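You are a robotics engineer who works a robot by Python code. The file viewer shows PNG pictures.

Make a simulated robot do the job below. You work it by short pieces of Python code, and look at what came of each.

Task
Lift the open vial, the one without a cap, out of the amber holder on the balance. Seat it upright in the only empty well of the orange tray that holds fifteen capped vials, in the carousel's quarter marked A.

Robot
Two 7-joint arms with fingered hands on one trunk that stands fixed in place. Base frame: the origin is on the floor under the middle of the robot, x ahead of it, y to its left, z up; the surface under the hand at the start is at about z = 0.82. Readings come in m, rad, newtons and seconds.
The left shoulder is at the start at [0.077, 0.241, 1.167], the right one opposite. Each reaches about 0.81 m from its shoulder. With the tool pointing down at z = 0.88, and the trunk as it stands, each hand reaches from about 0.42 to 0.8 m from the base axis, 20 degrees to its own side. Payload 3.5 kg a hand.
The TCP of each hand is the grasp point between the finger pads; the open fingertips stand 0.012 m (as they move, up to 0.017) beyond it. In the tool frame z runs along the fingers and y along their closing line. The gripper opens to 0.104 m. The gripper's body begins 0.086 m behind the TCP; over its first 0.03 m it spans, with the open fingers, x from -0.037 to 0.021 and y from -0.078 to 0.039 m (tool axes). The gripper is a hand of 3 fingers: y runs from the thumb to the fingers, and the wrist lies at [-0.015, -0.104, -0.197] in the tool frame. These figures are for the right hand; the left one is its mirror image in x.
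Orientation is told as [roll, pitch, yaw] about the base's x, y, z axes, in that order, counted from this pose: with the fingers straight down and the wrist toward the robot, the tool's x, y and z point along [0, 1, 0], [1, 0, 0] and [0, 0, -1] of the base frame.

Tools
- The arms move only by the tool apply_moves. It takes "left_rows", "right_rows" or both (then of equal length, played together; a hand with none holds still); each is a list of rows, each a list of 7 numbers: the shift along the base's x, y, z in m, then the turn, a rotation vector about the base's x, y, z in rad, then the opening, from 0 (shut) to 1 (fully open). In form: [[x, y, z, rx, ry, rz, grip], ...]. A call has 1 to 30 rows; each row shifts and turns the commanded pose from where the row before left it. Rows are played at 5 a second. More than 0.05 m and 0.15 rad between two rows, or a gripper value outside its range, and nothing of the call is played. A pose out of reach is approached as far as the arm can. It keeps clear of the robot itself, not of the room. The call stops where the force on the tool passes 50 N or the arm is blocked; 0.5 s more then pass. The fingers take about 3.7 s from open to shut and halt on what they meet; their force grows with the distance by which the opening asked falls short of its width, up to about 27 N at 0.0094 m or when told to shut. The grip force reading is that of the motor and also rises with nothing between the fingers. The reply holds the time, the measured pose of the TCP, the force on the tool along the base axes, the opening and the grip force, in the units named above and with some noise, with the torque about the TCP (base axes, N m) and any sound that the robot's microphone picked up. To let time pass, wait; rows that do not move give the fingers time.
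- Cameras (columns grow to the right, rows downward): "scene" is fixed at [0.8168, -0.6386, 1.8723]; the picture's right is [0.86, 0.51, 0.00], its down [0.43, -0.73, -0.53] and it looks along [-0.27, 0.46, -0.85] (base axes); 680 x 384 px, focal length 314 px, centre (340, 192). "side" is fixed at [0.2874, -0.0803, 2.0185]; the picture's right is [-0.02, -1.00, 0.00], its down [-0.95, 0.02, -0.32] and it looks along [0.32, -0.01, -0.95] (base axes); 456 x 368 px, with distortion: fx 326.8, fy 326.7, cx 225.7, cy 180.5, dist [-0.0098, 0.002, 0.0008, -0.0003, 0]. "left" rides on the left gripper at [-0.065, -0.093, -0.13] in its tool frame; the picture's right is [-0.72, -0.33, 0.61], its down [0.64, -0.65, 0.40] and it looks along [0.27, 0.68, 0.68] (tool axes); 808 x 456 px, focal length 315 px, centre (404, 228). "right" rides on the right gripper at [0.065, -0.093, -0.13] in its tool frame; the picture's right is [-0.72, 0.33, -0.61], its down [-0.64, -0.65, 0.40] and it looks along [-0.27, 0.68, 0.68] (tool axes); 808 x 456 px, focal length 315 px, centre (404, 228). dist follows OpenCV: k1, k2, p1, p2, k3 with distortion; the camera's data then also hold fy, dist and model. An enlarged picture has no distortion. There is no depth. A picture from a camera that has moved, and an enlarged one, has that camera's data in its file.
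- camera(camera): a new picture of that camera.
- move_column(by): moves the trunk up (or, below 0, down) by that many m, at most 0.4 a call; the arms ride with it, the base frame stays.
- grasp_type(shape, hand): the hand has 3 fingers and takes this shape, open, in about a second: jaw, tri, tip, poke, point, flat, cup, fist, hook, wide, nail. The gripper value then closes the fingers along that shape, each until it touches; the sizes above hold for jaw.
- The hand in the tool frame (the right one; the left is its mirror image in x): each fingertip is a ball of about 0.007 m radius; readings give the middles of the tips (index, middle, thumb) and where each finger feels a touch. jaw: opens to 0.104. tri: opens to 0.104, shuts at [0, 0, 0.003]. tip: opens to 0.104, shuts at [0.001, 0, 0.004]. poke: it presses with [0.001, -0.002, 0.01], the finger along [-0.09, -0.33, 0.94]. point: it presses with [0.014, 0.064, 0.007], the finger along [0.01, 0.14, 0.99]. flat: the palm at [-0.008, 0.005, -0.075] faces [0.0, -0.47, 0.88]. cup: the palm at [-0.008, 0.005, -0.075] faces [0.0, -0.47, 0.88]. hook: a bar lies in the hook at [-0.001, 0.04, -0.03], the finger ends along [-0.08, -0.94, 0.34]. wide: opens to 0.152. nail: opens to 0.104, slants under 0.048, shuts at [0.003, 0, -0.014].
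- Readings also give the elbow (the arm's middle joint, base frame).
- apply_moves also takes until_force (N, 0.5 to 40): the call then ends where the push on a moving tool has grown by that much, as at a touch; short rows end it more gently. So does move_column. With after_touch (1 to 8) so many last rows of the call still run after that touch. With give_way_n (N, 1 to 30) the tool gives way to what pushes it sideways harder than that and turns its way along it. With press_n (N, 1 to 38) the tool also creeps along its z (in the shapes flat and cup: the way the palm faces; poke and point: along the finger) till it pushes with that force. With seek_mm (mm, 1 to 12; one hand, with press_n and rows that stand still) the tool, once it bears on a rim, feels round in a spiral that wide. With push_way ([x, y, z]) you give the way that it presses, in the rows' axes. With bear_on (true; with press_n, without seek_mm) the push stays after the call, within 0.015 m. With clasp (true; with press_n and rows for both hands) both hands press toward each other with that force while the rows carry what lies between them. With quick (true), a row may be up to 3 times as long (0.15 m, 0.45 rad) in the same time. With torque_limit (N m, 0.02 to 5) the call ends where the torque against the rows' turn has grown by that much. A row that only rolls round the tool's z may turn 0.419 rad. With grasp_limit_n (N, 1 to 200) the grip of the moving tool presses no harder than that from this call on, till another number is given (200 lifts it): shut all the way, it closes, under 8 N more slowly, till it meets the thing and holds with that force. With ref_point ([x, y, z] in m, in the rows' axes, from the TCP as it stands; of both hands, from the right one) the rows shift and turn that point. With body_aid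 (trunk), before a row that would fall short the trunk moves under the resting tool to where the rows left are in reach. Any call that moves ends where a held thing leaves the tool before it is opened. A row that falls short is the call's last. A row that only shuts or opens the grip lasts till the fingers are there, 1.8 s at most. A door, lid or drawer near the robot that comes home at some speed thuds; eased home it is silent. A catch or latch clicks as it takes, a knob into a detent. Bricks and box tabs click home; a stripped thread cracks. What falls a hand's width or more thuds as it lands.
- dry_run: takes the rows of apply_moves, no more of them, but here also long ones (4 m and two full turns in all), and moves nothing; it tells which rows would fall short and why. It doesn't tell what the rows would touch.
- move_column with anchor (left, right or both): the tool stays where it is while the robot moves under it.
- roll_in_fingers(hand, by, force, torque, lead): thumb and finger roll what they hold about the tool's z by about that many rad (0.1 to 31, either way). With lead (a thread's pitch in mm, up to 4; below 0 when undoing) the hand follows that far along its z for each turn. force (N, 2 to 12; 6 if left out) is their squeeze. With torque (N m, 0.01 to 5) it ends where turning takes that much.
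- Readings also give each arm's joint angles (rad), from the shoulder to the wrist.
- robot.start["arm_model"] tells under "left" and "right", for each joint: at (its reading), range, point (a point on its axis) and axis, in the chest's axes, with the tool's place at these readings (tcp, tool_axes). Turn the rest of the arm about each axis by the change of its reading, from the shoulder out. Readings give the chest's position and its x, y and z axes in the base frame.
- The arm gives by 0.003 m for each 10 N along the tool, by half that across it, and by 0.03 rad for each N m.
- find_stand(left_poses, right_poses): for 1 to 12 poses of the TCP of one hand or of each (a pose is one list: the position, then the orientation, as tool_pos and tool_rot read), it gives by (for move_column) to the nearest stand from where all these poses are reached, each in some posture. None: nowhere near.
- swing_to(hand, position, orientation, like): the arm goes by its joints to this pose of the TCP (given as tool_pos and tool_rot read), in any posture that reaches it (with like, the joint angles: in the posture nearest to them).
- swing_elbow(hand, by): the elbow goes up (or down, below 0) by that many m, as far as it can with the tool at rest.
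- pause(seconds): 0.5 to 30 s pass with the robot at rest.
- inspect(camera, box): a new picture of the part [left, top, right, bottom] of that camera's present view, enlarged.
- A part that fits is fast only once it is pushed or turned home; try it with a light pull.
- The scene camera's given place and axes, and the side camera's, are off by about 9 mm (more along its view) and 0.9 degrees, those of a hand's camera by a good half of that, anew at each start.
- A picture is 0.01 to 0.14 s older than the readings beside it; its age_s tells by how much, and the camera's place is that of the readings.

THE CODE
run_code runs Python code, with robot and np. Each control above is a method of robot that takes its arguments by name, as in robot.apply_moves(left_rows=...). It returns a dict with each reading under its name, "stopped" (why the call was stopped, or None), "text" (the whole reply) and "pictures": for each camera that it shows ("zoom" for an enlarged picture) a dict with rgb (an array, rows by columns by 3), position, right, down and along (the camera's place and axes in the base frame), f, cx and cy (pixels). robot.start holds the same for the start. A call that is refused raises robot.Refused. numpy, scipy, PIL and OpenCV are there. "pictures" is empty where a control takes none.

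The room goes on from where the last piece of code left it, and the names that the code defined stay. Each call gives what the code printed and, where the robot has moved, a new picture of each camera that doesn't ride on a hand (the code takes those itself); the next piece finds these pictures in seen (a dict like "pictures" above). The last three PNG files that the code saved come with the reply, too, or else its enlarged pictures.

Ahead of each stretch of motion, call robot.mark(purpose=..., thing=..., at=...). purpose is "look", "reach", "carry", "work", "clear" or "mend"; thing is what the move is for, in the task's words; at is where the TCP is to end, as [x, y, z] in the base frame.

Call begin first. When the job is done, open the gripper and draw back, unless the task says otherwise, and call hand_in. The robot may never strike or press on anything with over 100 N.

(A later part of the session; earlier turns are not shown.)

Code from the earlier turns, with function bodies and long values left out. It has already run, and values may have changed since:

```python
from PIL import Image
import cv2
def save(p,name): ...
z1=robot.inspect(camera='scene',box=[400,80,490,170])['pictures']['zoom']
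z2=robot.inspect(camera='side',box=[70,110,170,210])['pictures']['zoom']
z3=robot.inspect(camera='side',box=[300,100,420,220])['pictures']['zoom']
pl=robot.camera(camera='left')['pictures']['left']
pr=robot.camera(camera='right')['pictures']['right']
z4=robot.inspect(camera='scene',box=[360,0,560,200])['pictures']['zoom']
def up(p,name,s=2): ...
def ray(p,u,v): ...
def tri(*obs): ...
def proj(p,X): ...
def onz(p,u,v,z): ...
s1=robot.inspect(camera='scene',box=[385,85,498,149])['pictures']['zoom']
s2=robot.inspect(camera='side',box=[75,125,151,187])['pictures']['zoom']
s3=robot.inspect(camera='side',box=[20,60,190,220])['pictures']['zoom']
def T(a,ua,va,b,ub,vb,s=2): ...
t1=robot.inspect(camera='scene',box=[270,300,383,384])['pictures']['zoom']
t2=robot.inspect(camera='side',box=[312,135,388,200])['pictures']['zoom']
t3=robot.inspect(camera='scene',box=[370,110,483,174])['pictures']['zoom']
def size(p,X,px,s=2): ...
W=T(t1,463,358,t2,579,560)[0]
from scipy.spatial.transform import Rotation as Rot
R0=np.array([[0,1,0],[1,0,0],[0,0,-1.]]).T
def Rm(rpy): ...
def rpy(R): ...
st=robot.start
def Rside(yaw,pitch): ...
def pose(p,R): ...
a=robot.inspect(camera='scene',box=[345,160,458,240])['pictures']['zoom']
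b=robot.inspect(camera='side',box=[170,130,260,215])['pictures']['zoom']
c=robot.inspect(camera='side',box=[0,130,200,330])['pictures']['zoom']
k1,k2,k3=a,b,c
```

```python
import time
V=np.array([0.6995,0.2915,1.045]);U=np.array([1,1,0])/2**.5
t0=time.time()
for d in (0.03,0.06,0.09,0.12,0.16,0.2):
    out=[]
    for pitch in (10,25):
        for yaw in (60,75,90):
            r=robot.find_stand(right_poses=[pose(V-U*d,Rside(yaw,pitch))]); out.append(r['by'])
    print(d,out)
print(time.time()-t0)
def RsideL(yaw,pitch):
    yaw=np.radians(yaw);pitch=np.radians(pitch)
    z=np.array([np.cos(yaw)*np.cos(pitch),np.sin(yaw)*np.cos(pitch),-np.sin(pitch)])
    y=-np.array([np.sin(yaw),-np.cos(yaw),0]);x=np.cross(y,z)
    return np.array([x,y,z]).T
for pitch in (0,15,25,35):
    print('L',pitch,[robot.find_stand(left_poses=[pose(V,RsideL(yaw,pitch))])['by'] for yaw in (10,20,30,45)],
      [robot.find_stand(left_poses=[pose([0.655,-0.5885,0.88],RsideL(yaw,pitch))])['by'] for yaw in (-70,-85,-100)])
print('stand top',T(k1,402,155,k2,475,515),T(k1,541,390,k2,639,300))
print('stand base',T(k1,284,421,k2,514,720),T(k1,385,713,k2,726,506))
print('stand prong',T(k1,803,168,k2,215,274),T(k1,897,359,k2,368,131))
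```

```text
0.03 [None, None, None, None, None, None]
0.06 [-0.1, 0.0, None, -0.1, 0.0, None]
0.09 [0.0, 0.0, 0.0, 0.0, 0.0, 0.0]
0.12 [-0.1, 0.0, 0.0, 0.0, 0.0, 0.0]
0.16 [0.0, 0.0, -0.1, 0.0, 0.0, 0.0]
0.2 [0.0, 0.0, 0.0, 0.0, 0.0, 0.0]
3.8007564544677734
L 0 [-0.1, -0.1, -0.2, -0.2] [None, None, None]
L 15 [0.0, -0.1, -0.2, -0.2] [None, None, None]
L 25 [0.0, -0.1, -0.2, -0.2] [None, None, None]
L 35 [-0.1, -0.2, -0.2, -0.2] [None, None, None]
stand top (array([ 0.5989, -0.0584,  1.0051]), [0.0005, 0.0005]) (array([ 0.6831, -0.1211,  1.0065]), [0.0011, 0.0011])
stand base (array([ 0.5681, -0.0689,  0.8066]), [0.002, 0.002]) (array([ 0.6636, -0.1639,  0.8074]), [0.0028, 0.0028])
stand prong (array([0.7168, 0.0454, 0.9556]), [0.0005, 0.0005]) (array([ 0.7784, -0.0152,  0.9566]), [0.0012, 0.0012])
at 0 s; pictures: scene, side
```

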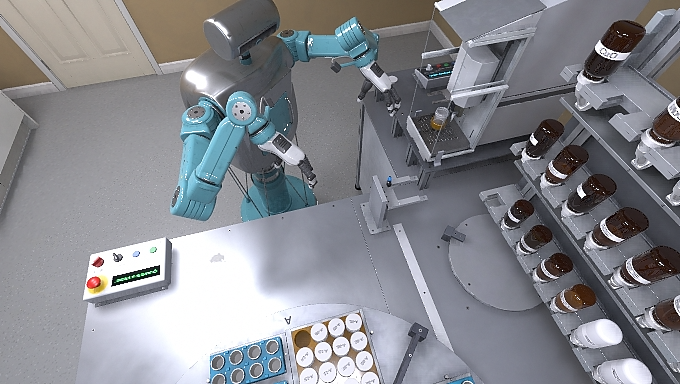

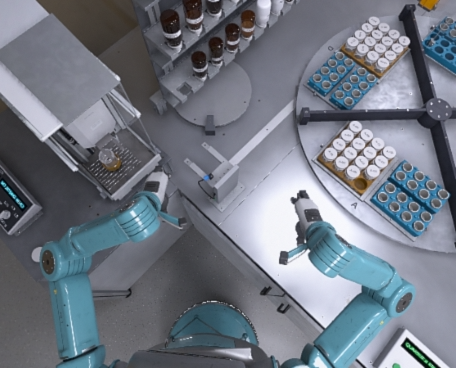

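```python
from scipy.optimize import least_squares
AM=robot.start['arm_model']
def fk(h,q,cp,ca):
    m=AM[h];R=np.eye(3);t=np.zeros(3);pts=[];axs=[]
    for i in range(7):
        p=np.array(m['point'][i]);a=np.array(m['axis'][i]);a=a/np.linalg.norm(a)
        pts.append(R@p+t);axs.append(R@a)
        Ri=Rot.from_rotvec(a*(q[i]-m['at'][i])).as_matrix()
        t=R@(p-Ri@p)+t;R=R@Ri
    C=np.array(ca).T;cp=np.array(cp)
    return cp+C@(R@np.array(m['tcp'])+t),C@R@np.array(m['tool_axes']).T,np.array([cp+C@p for p in pts]),np.array([C@a for a in axs])
def ik(h,p,R,q0,cp,ca,w=0.003):
    rg=np.array(AM[h]['range']);q0=np.clip(q0,rg[:,0]+1e-3,rg[:,1]-1e-3)
    def f(q):
        a,b,_,_=fk(h,q,cp,ca)
        return np.r_[a-p,0.2*Rot.from_matrix(b@R.T).as_rotvec(),w*(q-q0)]
    s=least_squares(f,q0,bounds=(rg[:,0],rg[:,1]))
    return s.x,np.linalg.norm(s.fun[:6])
cp0,ca0=st['chest position'],st['chest axes']
np.set_printoptions(precision=4,suppress=True,linewidth=160)
def row(p0,R0_,p1,R1,g): return [float(a) for a in np.r_[np.array(p1)-p0,Rot.from_matrix(R1@R0_.T).as_rotvec(),g]]
pL,RL=np.array(st['left_tool_pos']),Rm(st['left_tool_rot'])
pR,RR=np.array(st['right_tool_pos']),Rm(st['right_tool_rot'])
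V=np.array([0.6995,0.2915,1.04])
for pitch in (10,20):
  for yaw in (15,25,35):
    R=RsideL(yaw,pitch)
    q,e=ik('left',V,R,np.array(st['left_joint angles']),cp0,ca0)
    print(pitch,yaw,q,round(e,4),fk('left',q,cp0,ca0)[2][3])
    r=robot.dry_run(left_rows=[row(pL,RL,V-0.14*U,R,0.66),row(V-0.14*U,R,V,R,0.66)])
    print('   ',r['text'])
Wp=np.array([0.655,-0.5885,0.882])
for pitch in (45,55,65):
    R=Rside(0,pitch)
    q,e=ik('right',Wp,R,np.array(st['right_joint angles']),cp0,ca0)
    print('R',pitch,q,round(e,4),fk('right',q,cp0,ca0)[2][3])
    r=robot.dry_run(right_rows=[row(pR,RR,Wp+[0,0,0.08],R,0.5),row(Wp+[0,0,0.08],R,Wp,R,0.5)])
    print('   ',r['text'])
```

```text
10 15 [ 1.2866  0.4201 -1.2301  1.3909 -0.2947 -1.8085  3.0019] 0.0002 [0.34   0.3392 1.0533]
    left hand would fall short: row 1, 2 (row 1: joint 6, 7 at its end (1 is at the shoulder); short by 0.062 m and 0.663 rad; another posture of the arm reaches the last pose; with body_aid the robot looks for a place from which the rows are in reach)
left fingertips at the last pose, as now bent (base frame): [[0.688, 0.349, 1.045], [0.685, 0.349, 1.028], [0.716, 0.235, 1.039]]
10 25 [ 1.2952  0.2677 -1.167   1.1689 -0.3716 -1.8923  3.002 ] 0.0002 [0.3521 0.2952 1.0523]
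    left hand would fall short: row 1, 2 (row 1: joint 6, 7 at its end (1 is at the shoulder); short by 0.074 m and 0.838 rad; another posture of the arm reaches the last pose; with body_aid the robot looks for a place from which the rows are in reach)
left fingertips at the last pose, as now bent (base frame): [[0.678, 0.346, 1.045], [0.676, 0.346, 1.028], [0.726, 0.239, 1.039]]
10 35 [ 1.3033  0.0752 -1.009   0.8551 -0.5388 -1.9001  3.002 ] 0.0004 [0.359  0.2393 1.0562]
    left hand would fall short: row 1, 2 (row 1: joint 6, 7 at its end (1 is at the shoulder); short by 0.082 m and 0.995 rad; another posture of the arm reaches the last pose; with body_aid the robot looks for a place from which the rows are in reach)
left fingertips at the last pose, as now bent (base frame): [[0.669, 0.342, 1.045], [0.666, 0.341, 1.028], [0.734, 0.245, 1.039]]
20 15 [ 1.3178  0.4108 -1.1618  1.3959 -0.1683 -1.8432  2.8421] 0.0001 [0.3448 0.3372 1.063 ]
    left hand would fall short: row 1, 2 (row 1: joint 6, 7 at its end (1 is at the shoulder); short by 0.056 m and 0.593 rad; another posture of the arm reaches the last pose; with body_aid the robot looks for a place from which the rows are in reach)
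left fingertips at the last pose, as now bent (base frame): [[0.688, 0.349, 1.044], [0.683, 0.349, 1.028], [0.716, 0.235, 1.039]]
20 25 [ 1.3998  0.29   -1.2374  1.1769 -0.1184 -1.9386  2.9391] 0.0001 [0.361  0.3011 1.0802]
    left hand would fall short: row 1, 2 (row 1: joint 6, 7 at its end (1 is at the shoulder); short by 0.067 m and 0.75 rad; another posture of the arm reaches the last pose; with body_aid the robot looks for a place from which the rows are in reach)
left fingertips at the last pose, as now bent (base frame): [[0.679, 0.347, 1.044], [0.674, 0.345, 1.028], [0.725, 0.239, 1.039]]
20 35 [ 1.454   0.1298 -1.2421  0.8696 -0.1107 -1.9677  3.002 ] 0.0002 [0.3709 0.2529 1.094 ]
    left hand would fall short: row 1, 2 (row 1: joint 6, 7 at its end (1 is at the shoulder); short by 0.076 m and 0.89 rad; another posture of the arm reaches the last pose; with body_aid the robot looks for a place from which the rows are in reach)
left fingertips at the last pose, as now bent (base frame): [[0.669, 0.342, 1.044], [0.665, 0.34, 1.028], [0.734, 0.245, 1.039]]
R 45 [ 0.9725  0.9641 -0.849   1.1606 -2.8623  0.9525 -0.8818] 0.0002 [ 0.2282 -0.4756  1.0509]
    every row is in reach
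right fingertips at the last pose, as now bent (base frame): [[0.661, -0.646, 0.884], [0.65, -0.647, 0.871], [0.656, -0.529, 0.881]]
R 55 [ 1.0841  0.9017 -0.8637  1.0507 -2.7535  1.075  -1.1205] 0.0001 [ 0.2516 -0.4632  1.0594]
    every row is in reach
right fingertips at the last pose, as now bent (base frame): [[0.662, -0.646, 0.883], [0.648, -0.647, 0.872], [0.656, -0.529, 0.88]]
R 65 [ 1.2498  0.8242 -0.9908  0.8649 -2.6439  1.1609 -1.2999] 0.0001 [ 0.2819 -0.4452  1.0786]
    every row is in reach
right fingertips at the last pose, as now bent (base frame): [[0.662, -0.646, 0.882], [0.647, -0.647, 0.873], [0.656, -0.529, 0.88]]
at 0 s; pictures: scene, side
```

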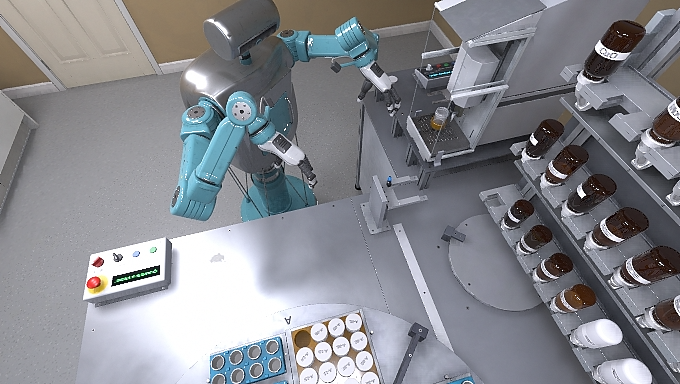

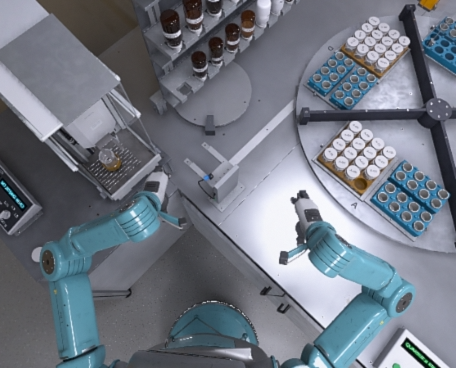

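```python
rng=np.random.default_rng(0)
def margin(h,q):
    rg=np.array(AM[h]['range']);return np.min(np.minimum(q-rg[:,0],rg[:,1]-q))
def allik(h,p,R,cp=cp0,ca=ca0,n=30):
    rg=np.array(AM[h]['range']);S={}
    for i in range(n):
        q0=rng.uniform(rg[:,0],rg[:,1]);q0[0]=rng.uniform(0.3,2);q0[1]=rng.uniform(-0.3,1);q0[2]=rng.uniform(-2,0.5);q0[3]=1.3
        def f(q):
            a,b,_,_=fk(h,q,cp,ca)
            m=np.minimum(q-rg[:,0],rg[:,1]-q)
            return np.r_[a-p,0.2*Rot.from_matrix(b@R.T).as_rotvec(),0.004*np.exp(-m/0.25)]
        s=least_squares(f,q0,bounds=(rg[:,0],rg[:,1]),max_nfev=40)
        if np.linalg.norm(s.fun[:6])<0.001:
            q=s.x;key=(int(np.sign(q[5])),int(round(q[4]/2.5)),int(round(q[6]/2.5)))
            if key not in S or margin(h,q)>margin(h,S[key]): S[key]=q
    return S
t0=time.time()
for name,p,R in [('grasp',V,RsideL(22,15)),('out',V-0.12*U,RsideL(15,15)),('hand',np.array([0.5,-0.1,1.1]),RsideL(-55,15))]:
    print(name)
    for k,q in allik('left',p,R,n=14).items(): print('  ',k,q,round(margin('left',q),2),fk('left',q,cp0,ca0)[2][3])
print(time.time()-t0)
```

```text
grasp
   (1, 1, 0) [ 0.9867 -0.0028 -0.4278  1.2516  2.1325  1.5937 -0.6038] 0.4 [0.317  0.2281 0.9826]
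   (-1, 0, 1) [ 0.9801 -0.0174 -0.4042  1.252  -1.0319 -1.5792  2.5283] 0.38 [0.3158 0.2243 0.9814]
   (-1, 0, -1) [ 1.9239  0.2264 -2.2668  1.2517  0.7788 -1.7251 -2.7107] 0.28 [0.3739 0.2871 1.2071]
   (1, -1, 0) [ 1.9085  0.2384 -2.2354  1.2516 -2.392   1.7392  0.4159] 0.27 [0.3739 0.2901 1.2031]
out
   (1, 1, 0) [ 0.7307 -0.1086 -0.522   1.6836  1.9789  1.697  -0.7996] 0.29 [0.2596 0.1939 0.93  ]
   (1, -1, 0) [ 2.1075  0.0893 -2.3806  1.6838 -2.1313  1.8438  0.7497] 0.16 [0.3656 0.248  1.2596]
   (-1, 0, 1) [ 0.73   -0.1096 -0.5208  1.684  -1.1639 -1.696   2.341 ] 0.29 [0.2594 0.1936 0.9299]
   (-1, 0, -1) [ 2.1079  0.0888 -2.381   1.6836  1.0108 -1.8434 -2.3918] 0.16 [0.3656 0.2479 1.2597]
hand
   (1, 1, 0) [ 0.6808 -0.1705 -0.872   2.1293  2.6916  1.4347 -1.2253] 0.17 [0.2396 0.168  0.9221]
   (1, -1, 0) [ 2.3668 -0.0648 -2.1752  2.1294 -2.6601  1.3925  0.6423] 0.2 [0.3275 0.1977 1.3325]
   (-1, 0, 1) [ 0.9964  0.0413 -1.0954  2.1297 -0.2765 -1.5808  2.2953] 0.38 [0.3107 0.2278 0.9748]
   (-1, 0, -1) [ 2.2819 -0.0099 -2.1142  2.1295  0.4442 -1.4408 -2.5968] 0.38 [0.3414 0.2132 1.3129]
2.2163984775543213
at 0 s; pictures: none, as the robot has not moved
```

```python
l1=robot.inspect(camera='left',box=[440,95,790,325])['pictures']['zoom']
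l2=robot.inspect(camera='left',box=[280,225,560,456])['pictures']['zoom']
r1=robot.inspect(camera='right',box=[90,20,480,310])['pictures']['zoom']
up(l1,'a.png');up(l2,'b.png');up(r1,'c.png')
for z in (l1,l2,r1): print(z['rgb'].shape,z['f'],z['cx'],z['cy'],z['position'],z['along'])
```

```text
(456, 808, 3) 623.7 7.0 263.7 [0.4328 0.0159 1.3179] [ 0.6833  0.2676 -0.6794]
(456, 808, 3) 621.0 372.4 5.9 [0.4328 0.0159 1.3179] [ 0.6833  0.2676 -0.6794]
(456, 808, 3) 494.7 591.1 327.1 [ 0.3581 -0.2024  1.3183] [ 0.684  -0.2674 -0.6787]
at 0 s; pictures: a.png, b.png, c.png
```

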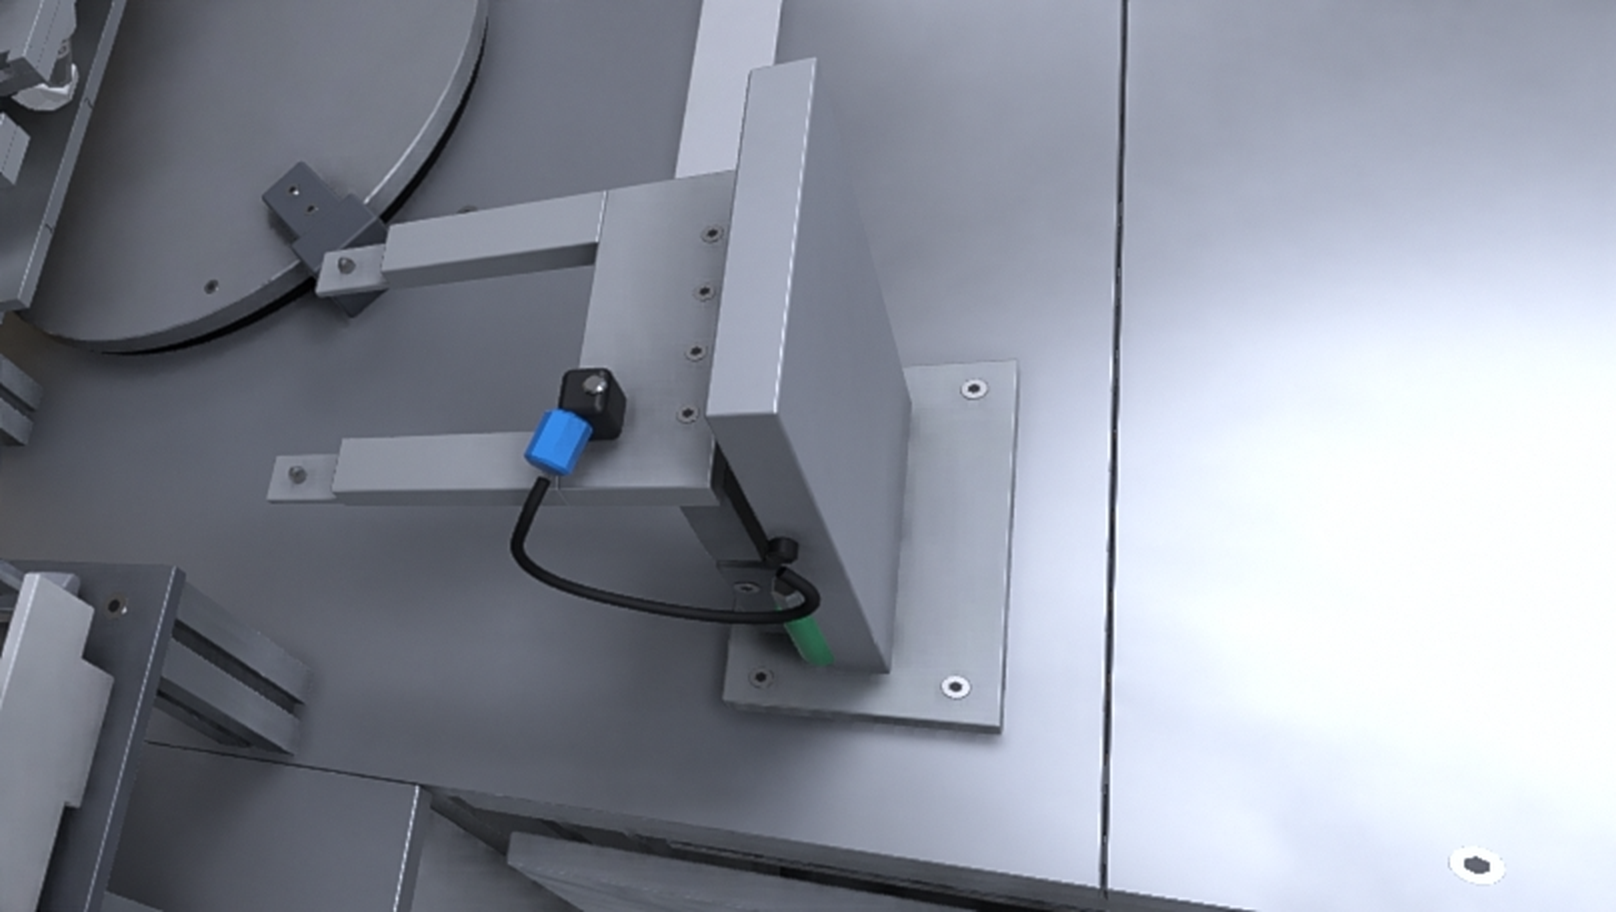

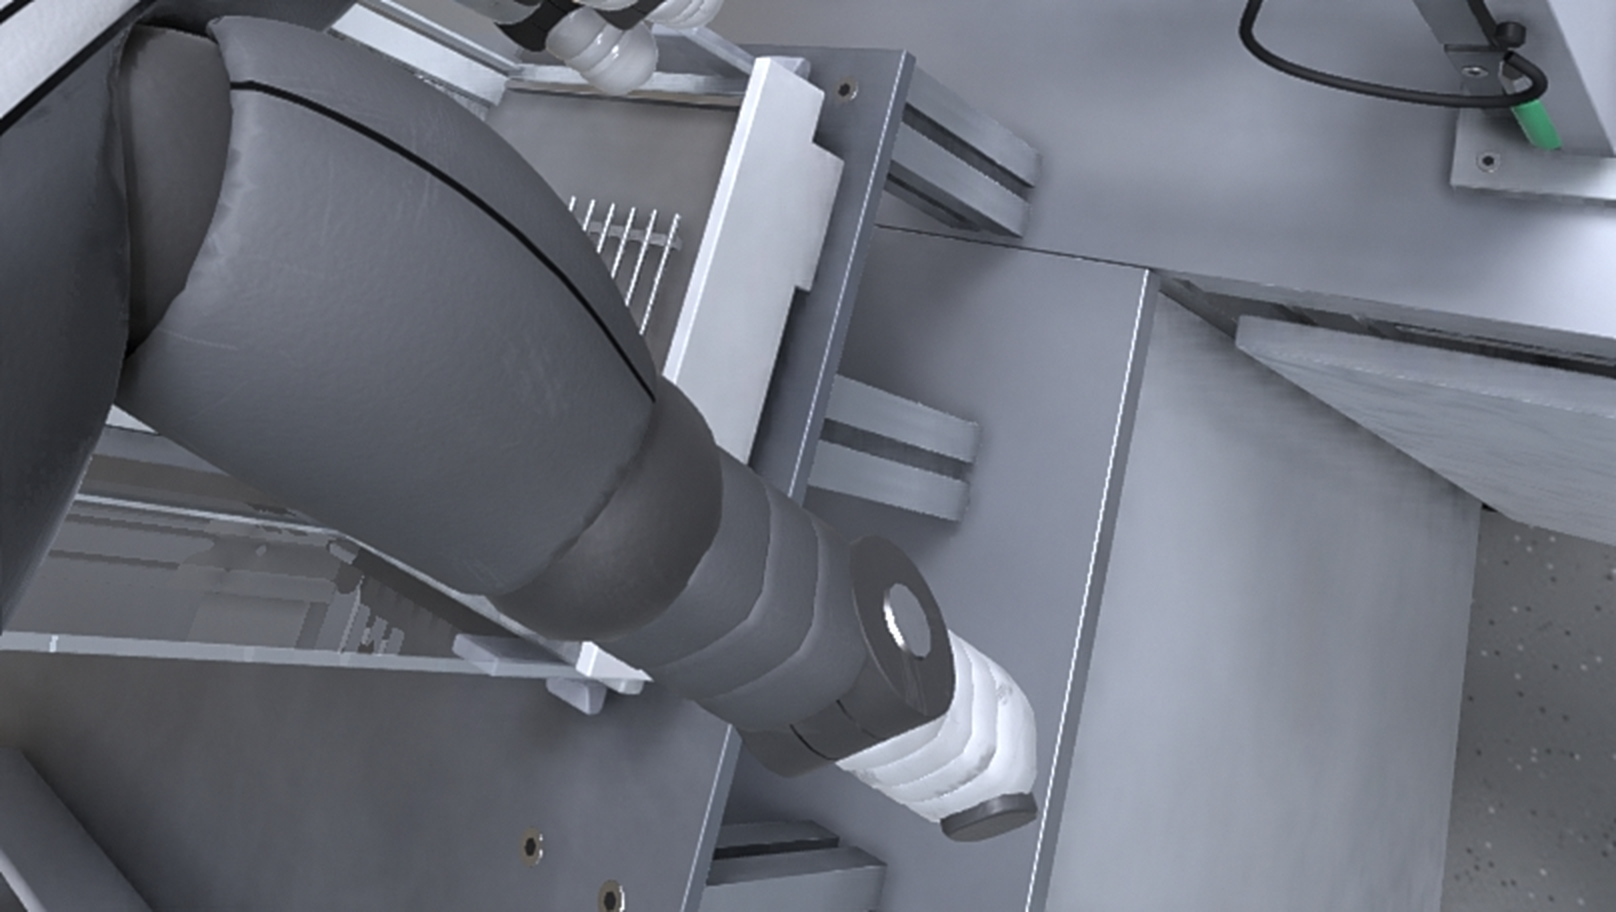

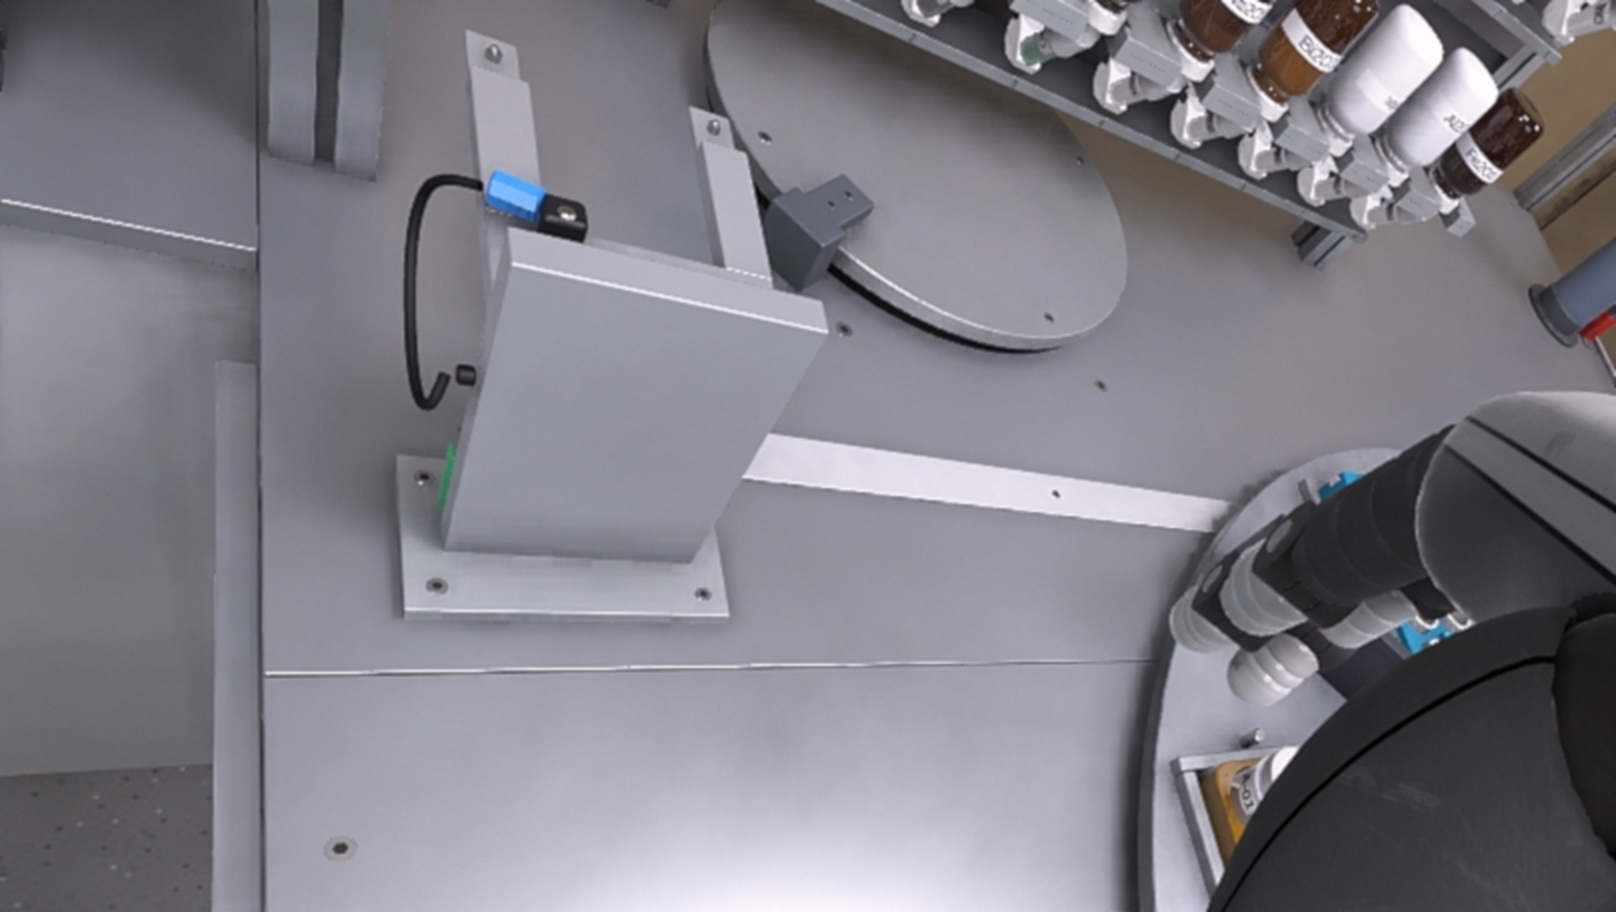

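```python
h1=robot.inspect(camera='scene',box=[310,5,430,125])['pictures']['zoom']
h2=robot.inspect(camera='scene',box=[215,85,335,205])['pictures']['zoom']
h3=robot.inspect(camera='side',box=[260,180,380,290])['pictures']['zoom']
for p in (z1,z4,s1,t1,t3,k1,h1,h2): p['cam']='scene'
for p in (z2,z3,s2,s3,t2,k2,k3,h3): p['cam']='side'
for p in (l1,l2,pl): p['cam']='left';p['shot']='L0'
for p in (r1,pr): p['cam']='right';p['shot']='R0'
F={
'BL':[(k1,318,436),(k2,513,683),(l1,955,686),(r1,436,585)],
'BR':[(k1,405,677),(k2,688,504),(l1,974,388),(r1,703,594)],
'FL':[(k2,416,600),(l1,761,677),(r1,423,478)],
'p1':[(k1,497,261),(k2,463,453),(l1,687,413)],
'p4':[(k1,554,400),(k2,571,347),(l1,712,233)],
'ts':[(k1,27,441),(l1,1476,864),(r1,340,848),(h3,172,642)],
'ts2':[(k2,533,38),(r1,843,329)],
'disc':[(k1,1301,622),(l1,211,286),(r1,765,137)],
'b1':[(k1,1198,706),(l1,311,208),(r1,831,203)],
'b2':[(k1,1250,731),(l1,294,190),(r1,848,196)],
'bs':[(k1,950,69),(t3,717,686),(l1,114,605),(l2,845,89),(s3,726,456)],
'bs1':[(s1,323,318),(l2,531,847),(s3,387,683)],
'bs2':[(s1,210,343),(l2,611,900),(s3,425,720)],
'rod1R':[(s1,557,710),(s2,785,436),(l2,679,215)],
'rod10R':[(s1,876,640),(s2,538,199)],
'rod1L':[(s1,383,402),(s3,476,603)],
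'stop':[(k1,402,155),(k2,475,515),(l1,777,413),(r1,512,263)],
'stop2':[(k1,500,401),(k2,668,326),(l1,816,58),(r1,828,332)],
'pin':[(t1,1096,293),(t2,138,112),(r1,1259,735)],
'pin2':[(t1,308,494),(t2,750,631)],
'A09':[(t1,612,294),(t2,493,418)],'A14':[(t1,483,521),(t2,721,412)],'A10':[(t1,650,470),(t2,588,308)],
'A01':[(t1,928,201),(t2,234,212)],'A05':[(t1,771,247),(t2,362,314)],'well':[(t1,463,358),(t2,579,560)],
'vtop':[(s1,692,317),(s2,372,360)],'htop':[(s1,654,422),(s2,425,428)],
'forkL':[(s1,522,105),(s2,448,408)],'forkR':[(s1,584,202),(s2,574,292)],'forkB':[(s1,750,47),(s2,240,231)],
'wallL':[(s1,280,371),(s3,494,642),(l2,577,667)],'wallR':[(t3,722,550),(s3,711,443),(l2,772,58)],
}
KN=[(pL+RL@np.array(st['left_fingertips'][2]),h1,611,611),(pL+RL@np.array(st['left_fingertips'][0]),s1,84,356),
    (pR+RR@np.array(st['right_fingertips'][2]),h2,695,517),(pR+RR@np.array(st['right_fingertips'][1]),h2,912,651)]
LEVEL=[('ts','ts2'),('bs','bs1'),('bs','bs2'),('A01','A09'),('A14','A09'),('BL','BR'),('rod1R','rod1L'),('rod1R','rod10R'),('stop','stop2')]
CAMS=['scene','side','left','right']
CORR={c:np.zeros(6) for c in CAMS}
def fix(p,c=None):
    c=CORR[p['cam']] if c is None else c
    M=np.array([p['right'],p['down'],p['along']]).T
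    M2=M@Rot.from_rotvec(c[3:]).as_matrix()
    q=dict(p);q['position']=np.array(p['position'])+M@c[:3];q['right'],q['down'],q['along']=M2.T
    return q
def BA(show=True):
    names=list(F);X0=np.array([tri(*[(fix(p),u/2,v/2) for p,u,v in F[n]])[0] for n in names])
    pics={id(p):p for n in names for p,_,_ in F[n]};pics.update({id(k[1]):k[1] for k in KN})
    shots=sorted({p['shot'] for p in pics.values() if 'shot' in p});ns=len(shots)
    def f(x,det=False):
        C={c:x[6*i:6*i+6] for i,c in enumerate(CAMS)};S={s:x[24+6*i:30+6*i] for i,s in enumerate(shots)};X=x[24+6*ns:].reshape(-1,3);r=[]
        P={i:fix(p,C[p['cam']]+(S[p['shot']] if 'shot' in p else 0)) for i,p in pics.items()}
        for n,Xi in zip(names,X):
            e=[proj(P[id(p)],Xi)*2-[u,v] for p,u,v in F[n]]
            if det: print(n,Xi,np.round(np.concatenate(e),1))
            r+= [a/1.5 for a in e]
        for Xk,p,u,v in KN:
            e=proj(P[id(p)],Xk)*2-[u,v];m=e*size(p,Xk,1)
            if det: print('known',m)
            r.append(m/0.0015)
        for a,b in LEVEL: r.append([(X[names.index(a),2]-X[names.index(b),2])/0.0004])
        for c in CAMS:
            k=1 if c in('scene','side') else 0.55
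            r.append(C[c]/(k*np.array([.005,.005,.008,.009,.009,.009])))
        for s in shots: r.append(S[s]/np.array([.0005]*3+[.002]*3))
        return np.concatenate(r)
    s=least_squares(f,np.r_[np.concatenate([CORR[c] for c in CAMS]),np.zeros(6*ns),X0.ravel()],loss='soft_l1',f_scale=2,x_scale=0.005)
    if show: f(s.x,True)
    for i,c in enumerate(CAMS): CORR[c]=s.x[6*i:6*i+6];print(c,CORR[c])
    cov=np.linalg.inv(s.jac.T@s.jac);sd=np.sqrt(np.diag(cov))[24+6*ns:].reshape(-1,3)
    print('sd vtop',sd[names.index('vtop')],'well',sd[names.index('well')])
    return dict(zip(names,s.x[24+6*ns:].reshape(-1,3)))
PT=BA()
```

```text
BL [ 0.5781 -0.0645  0.8269] [ 0.3 -0.3  0.6  0.7 -0.2  0.3  0.5 -0.2]
BR [ 0.6568 -0.1433  0.8269] [-0.  -0.2  2.   0.1 -0.5  0.7 -0.1 -0.4]
FL [ 0.6165 -0.0233  0.8252] [ 0.8  0.6 -0.4  0.7  0.6 -0.6]
p1 [ 0.6338 -0.0483  0.9733] [ 0.5 -0.1  0.1  0.3  0.2 -0.1]
p4 [ 0.6766 -0.0912  0.9732] [ 0.5 -0.2  0.1  0.2  0.3  0. ]
ts [ 0.4736 -0.1196  0.816 ] [  -0.2    0.7    0.9    0.3    0.1    0.9 -277.2 -263.5]
ts2 [ 0.8896 -0.0797  0.816 ] [-0.3  0.6  1.  -0.5]
disc [0.9447 0.0364 0.8454] [ 0.1 -0.   0.4 -0.  -0.1 -0.3]
b1 [ 0.9206 -0.0264  0.8618] [ 0.  -0.3 -0.5 -0.   0.2  1. ]
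b2 [ 0.9403 -0.0268  0.861 ] [-0.7  0.7 -0.9  0.  -0.  -0.7]
bs [0.7407 0.1406 0.9405] [ 0.  -0.3  0.6 -0.1  0.9  0.2  0.3  0.3  0.1 -0.5]
bs1 [0.5662 0.3834 0.9405] [-0.8 -0.2 -0.5 -0.7 -0.2 -0. ]
bs2 [0.5371 0.3522 0.9406] [ 0.3  0.4 -0.3  0.1  0.4  0.8]
rod1R [0.7103 0.2081 0.9851] [-0.1  0.2  0.4  0.6 -1.5 -0.4]
rod10R [0.787  0.2849 0.9851] [ 0.2 -0.1  0.1  0.1]
rod1L [0.6115 0.3072 0.9852] [ 0.2  0.5 -0.5  0.7]
stop [ 0.5943 -0.0534  1.0172] [-0.1  0.5 -0.2  2.4 -0.9 -1.3 -0.3  0.2]
stop2 [ 0.668  -0.1272  1.0172] [ 0.3 -0.2  0.  -1.   0.5 -0.  -0.8  0.3]
pin [ 0.8106 -0.461   0.8661] [ 0.3 -0.3  0.6 -0.2 -0.8  0.2]
pin2 [ 0.6221 -0.6367  0.8658] [ 0.6 -0.1  0.4  0.4]
A09 [ 0.6807 -0.5446  0.9131] [-0.7 -0.  -0.3 -0.6]
A14 [ 0.6807 -0.6169  0.9132] [-0.2  0.1 -0.2 -0.1]
A10 [ 0.7169 -0.5803  0.9135] [-0.  0. -0. -0.]
A01 [ 0.753  -0.4719  0.9132] [0.2 0.1 0.  0.2]
A05 [ 0.7168 -0.5082  0.9131] [-0.1  0.  -0.  -0. ]
well [ 0.6444 -0.5805  0.8764] [-0.2  0.  -0.1 -0.1]
vtop [0.6992 0.2948 1.0717] [ 0.3 -0.1  0.2  0.2]
htop [0.6983 0.296  1.0268] [-0.5  0.2 -0.3 -0.4]
forkL [0.6434 0.2373 1.1706] [-0.4  0.2 -0.2 -0.3]
forkR [0.6727 0.21   1.1694] [ 1.1 -0.5  0.6  0.9]
forkB [0.6904 0.2909 1.1709] [-0.5  0.2 -0.3 -0.4]
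wallL [0.5803 0.2871 1.0023] [ 0.3 -2.4 -2.2 -3.4  7.3 -0.2]
wallR [0.7278 0.141  0.9979] [-1.3  1.  -0.5 -1.4 -1.5  0.1]
known [0.0012 0.0012]
known [ 0.0006 -0.0006]
known [-0.0005  0.0001]
known [-0.0011 -0.0004]
scene [ 0.0007 -0.0003 -0.0046  0.0132 -0.0032  0.018 ]
side [-0.0041  0.0022 -0.0047  0.0023 -0.0009  0.006 ]
left [-0.0003 -0.0017 -0.0006 -0.0034  0.0007  0.0003]
right [-0.0004  0.0008  0.0049  0.0038  0.0067  0.0028]
sd vtop [0.0016 0.003  0.0026] well [0.002  0.0022 0.0034]
at 0 s; pictures: 117_zoom.png, 118_zoom.png, 119_zoom.png
```

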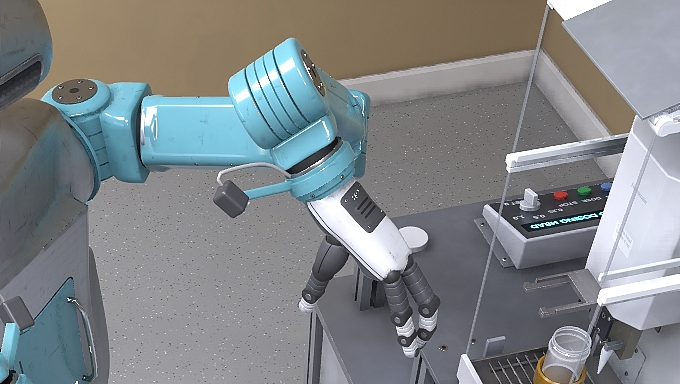

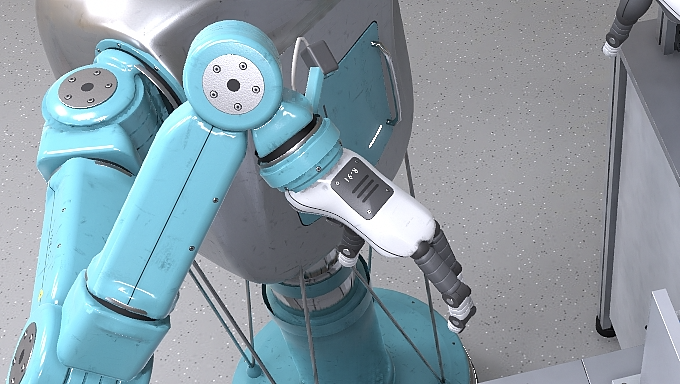

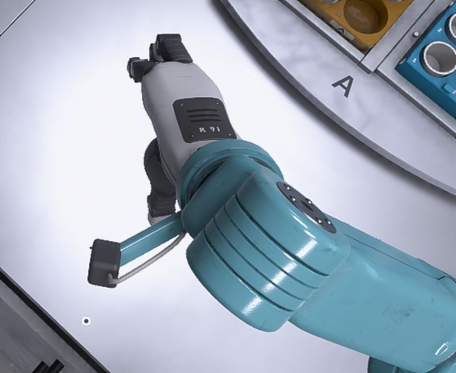

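```python
F['ts']=[(k1,27,441),(l1,1476,864),(r1,340,848),(k3,905,394)]
del F['wallL']
PT=BA(False)
for n in ('vtop','htop','well','A09','A14','A10','ts','wallR','forkL'): print(n,PT[n])
def circ(c,r,n=90,ax=(0,0,1)):
    ax=np.array(ax,float);ax/=np.linalg.norm(ax);e1=np.cross([0,1,0],ax);e1/=np.linalg.norm(e1);e2=np.cross(ax,e1)
    a=np.linspace(0,2*np.pi,n,endpoint=False);return np.array(c)+r*(np.outer(np.cos(a),e1)+np.outer(np.sin(a),e2))
COL=[(255,0,0),(0,255,0),(0,80,255),(255,0,255),(0,255,255),(255,255,0)]
def ov(p,curves,s=4,crop=None,rad=1):
    im=cv2.resize(np.asarray(p['rgb']).astype(np.uint8),None,fx=s,fy=s,interpolation=cv2.INTER_CUBIC);q=fix(p)
    for i,c in enumerate(curves):
        for uv in np.atleast_2d(proj(q,c))*s: cv2.circle(im,(int(round(uv[0]-.5)),int(round(uv[1]-.5))),rad,COL[i%6],-1)
    if crop is not None:
        u,v=(proj(q,crop[0])*s).astype(int);k=crop[1];im=cv2.copyMakeBorder(im,k,k,k,k,cv2.BORDER_CONSTANT);im=im[v:v+2*k,u:u+2*k]
    return im
def put(name,*ims): Image.fromarray(np.hstack(ims)).save(name)
vt=PT['vtop'];Z=np.array([0,0,1.])
cs=[circ(vt,0.0215),circ(vt-0.012*Z,0.0238),circ(vt-0.058*Z,0.0238),circ(PT['htop'],0.029)]
put('a.png',ov(s1,cs,crop=(vt-0.035*Z,350)),ov(s2,cs,crop=(vt-0.035*Z,350)))
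w=PT['well']
cs=[circ(w,0.0245),circ(w-0.02*Z,0.0245),circ(PT['A09'],0.0235),circ(PT['A09']-0.012*Z,0.0238)]
put('b.png',ov(t1,cs,crop=(w,350)),ov(t2,cs,crop=(w,350)))
b1=robot.inspect(camera='scene',box=[400,0,520,130])['pictures']['zoom'];b1['cam']='scene'
up(b1,'c.png')
```

```text
scene [ 0.0003 -0.0004 -0.0045  0.0131 -0.0028  0.0179]
side [-0.0034  0.0015 -0.0056  0.0015 -0.0016  0.0053]
left [-0.0002 -0.0017 -0.0007 -0.0037  0.      0.0009]
right [-0.0006  0.0008  0.005   0.0038  0.0063  0.003 ]
sd vtop [0.0016 0.003  0.0026] well [0.002  0.0022 0.0034]
vtop [0.6992 0.2955 1.0712]
htop [0.6982 0.2967 1.0262]
well [ 0.6444 -0.5804  0.8768]
A09 [ 0.6808 -0.5445  0.9135]
A14 [ 0.6808 -0.6168  0.9135]
A10 [ 0.7169 -0.5802  0.9139]
ts [ 0.4736 -0.1191  0.8158]
wallR [0.7278 0.1413 0.9977]
forkL [0.6433 0.2377 1.1703]
at 0 s; pictures: a.png, b.png, c.png
```

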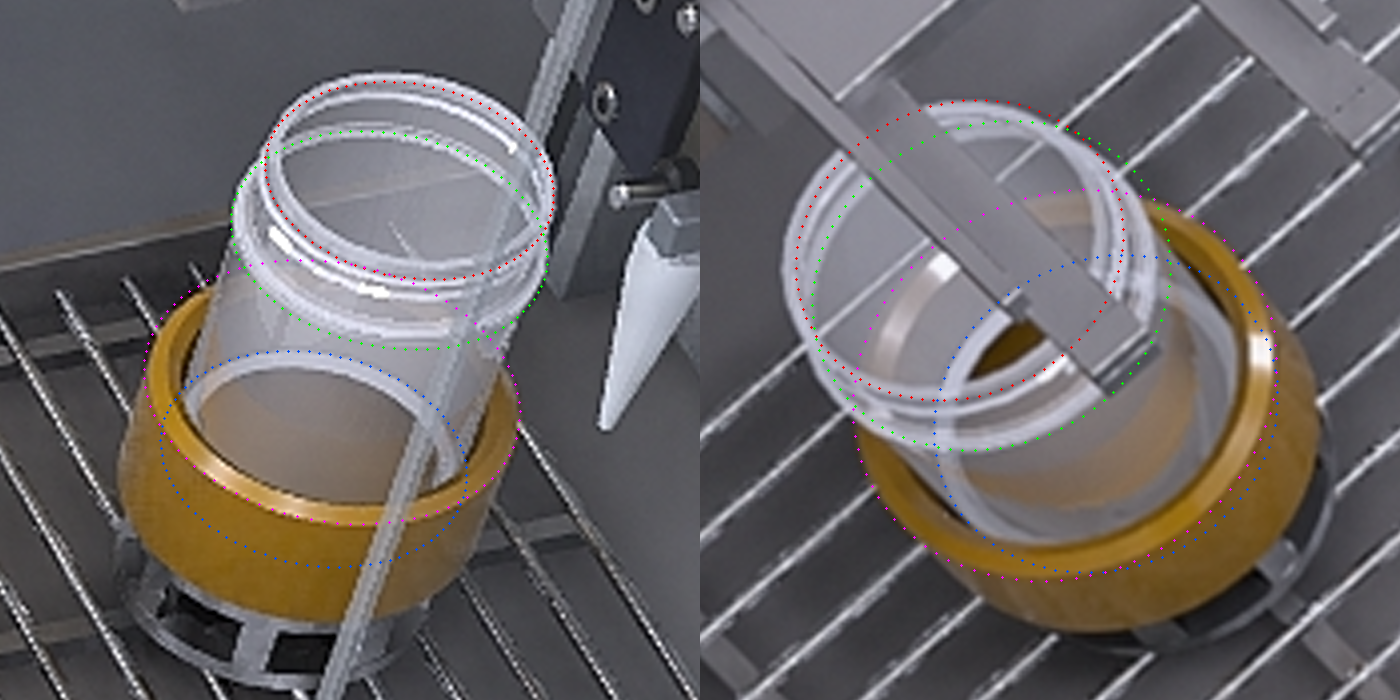

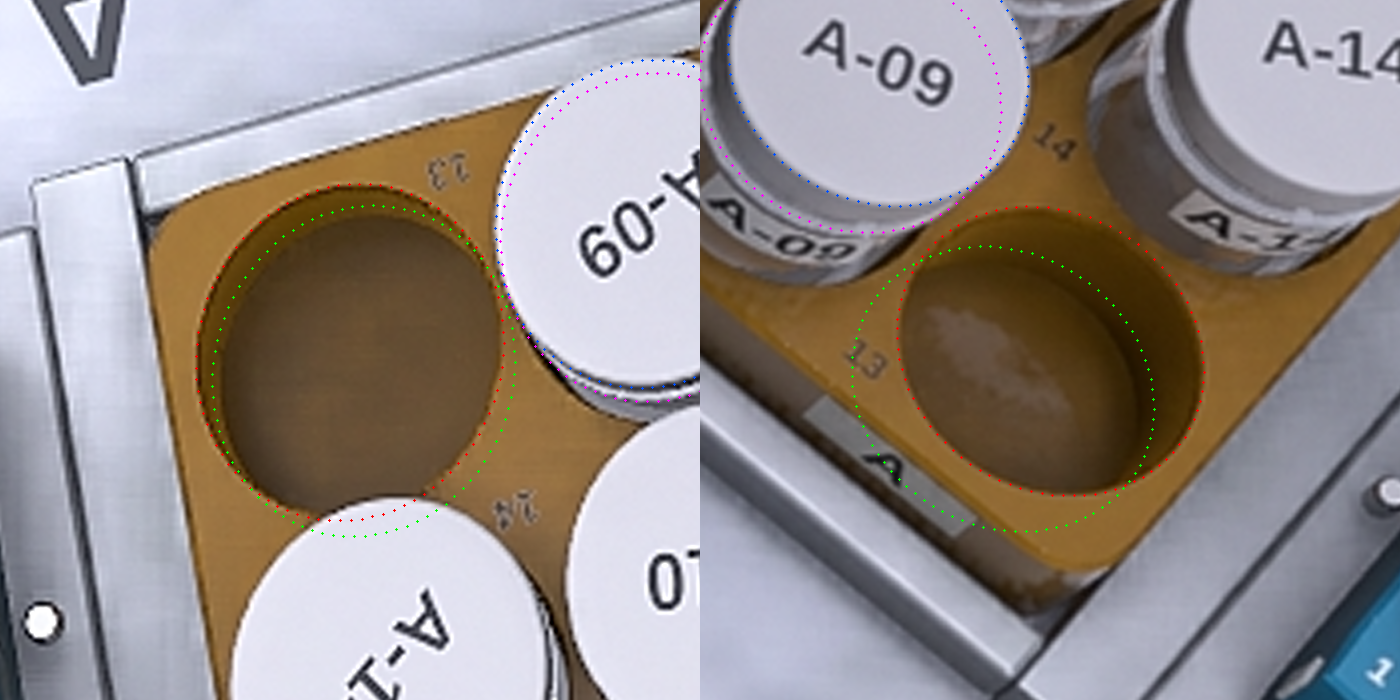

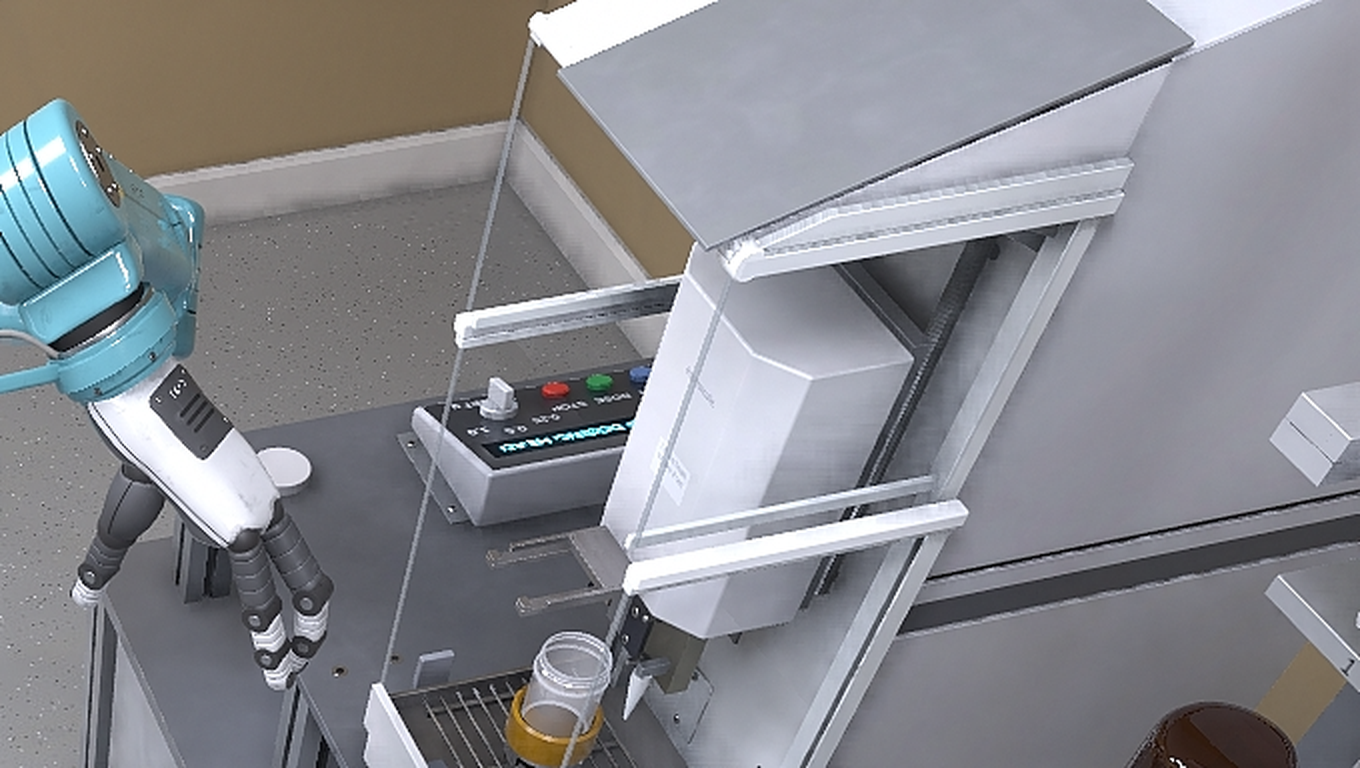

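```python
def TF(*obs): return tri(*[(fix(p),u/2,v/2) for p,u,v in obs])
VC=np.array([0.6985,0.2963,0.]);Vv=np.array([-1,1,0])/2**.5
def uvz(X): X=np.asarray(X)-VC;return np.stack([X@U,X@Vv,X@Z],-1)
for n,o in {'cone tip':[(s1,790,441),(s2,528,208)],'cone top':[(s1,822,343),(s2,487,143)],'railL':[(b1,461,322),(s3,318,508)],'railR':[(b1,634,574),(s3,612,252)],
  'roofL':[(b1,559,72),(s3,274,309)],'roofR':[(b1,708,248),(s3,524,106)],'topL':[(b1,538,22),(s3,168,368)],'topR':[(b1,741,252),(s3,514,84)],
  'wallL':[(s1,287,370),(s3,492,638)],'glassLbot':[(s1,299,368),(l2,565,664)],'headR':[(s1,948,277),(s2,470,35)],'darkplate':[(s1,812,315),(s2,208,358)]}.items():
    X,e=TF(*o);print(n,X,uvz(X),e)
for n in ('forkL','forkR','forkB','wallR','stop','stop2','bs','bs2'): print(n,uvz(PT[n]))
# finger joints in the left tool frame: intersect scene rays with a plane x=const
def ontool(p,u,v,P,R,x):
    o,d=ray(fix(p),u/2,v/2);o=R.T@(o-P);d=R.T@d;return o+d*(x-o[0])/d[0]
for n,(p,u,v,x) in {'iPIP':(s1,38,240,-0.023),'iDIP':(s1,60,321,-0.018),'mPIP':(s1,142,207,0.009),'mDIP':(s1,133,295,0.006),'iMCP':(h1,787,552,-0.010),'tIP':(h1,617,592,-0.009),'tMCP':(h1,640,545,0),'tbase':(h1,672,490,0),'cam':(h1,461,398,-0.072)}.items():
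    print(n,ontool(p,u,v,pL,RL,x))
```

```text
cone tip [0.7422 0.2576 1.0725] [ 0.0035 -0.0583  1.0725] [0.0004, 0.0004]
cone top [0.7412 0.2552 1.1127] [ 0.0011 -0.0593  1.1127] [0.0, 0.0]
railL [0.5807 0.2954 1.261 ] [-0.0839  0.0827  1.261 ] [0.0003, 0.0003]
railR [0.7318 0.1458 1.261 ] [-0.0829 -0.13    1.261 ] [0.001, 0.001]
roofL [0.6117 0.2464 1.4249] [-0.0967  0.0261  1.4249] [0.0002, 0.0002]
roofR [0.7145 0.1441 1.4248] [-0.0963 -0.1189  1.4248] [0.0001, 0.0001]
topL [0.5857 0.2911 1.4215] [-0.0834  0.0761  1.4215] [0.0002, 0.0002]
topR [0.7272 0.15   1.4238] [-0.0832 -0.1237  1.4238] [0.0001, 0.0001]
wallL [0.5815 0.2886 1.0006] [-0.0882  0.0773  1.0006] [0.0009, 0.0009]
glassLbot [0.585  0.2944 1.0006] [-0.0816  0.0789  1.0006] [0.0015, 0.0015]
headR [0.7622 0.2552 1.1428] [ 0.016  -0.0741  1.1428] [0.006, 0.006]
darkplate [0.7233 0.3606 1.0282] [0.063  0.0279 1.0282] [0.0039, 0.0039]
forkL [-0.0804 -0.0024  1.1703]
forkR [-0.079  -0.0424  1.1692]
forkB [-0.0092  0.0024  1.1706]
wallR [-0.0888 -0.1303  0.9977]
stop [-0.3208 -0.1734  1.017 ]
stop2 [-0.3209 -0.2778  1.017 ]
bs [-0.0799 -0.1397  0.9403]
bs2 [-0.0742  0.1542  0.9403]
iPIP [-0.023   0.0465 -0.0434]
iDIP [-0.018   0.0539 -0.0163]
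mPIP [ 0.009   0.0614 -0.0358]
mDIP [ 0.006   0.0641 -0.0104]
iMCP [-0.01    0.0318 -0.0785]
tIP [-0.009  -0.0531 -0.0199]
tMCP [ 0.     -0.0465 -0.0444]
tbase [-0.     -0.0321 -0.0814]
cam [-0.072  -0.1019 -0.1505]
at 0 s; pictures: none, as the robot has not moved
```

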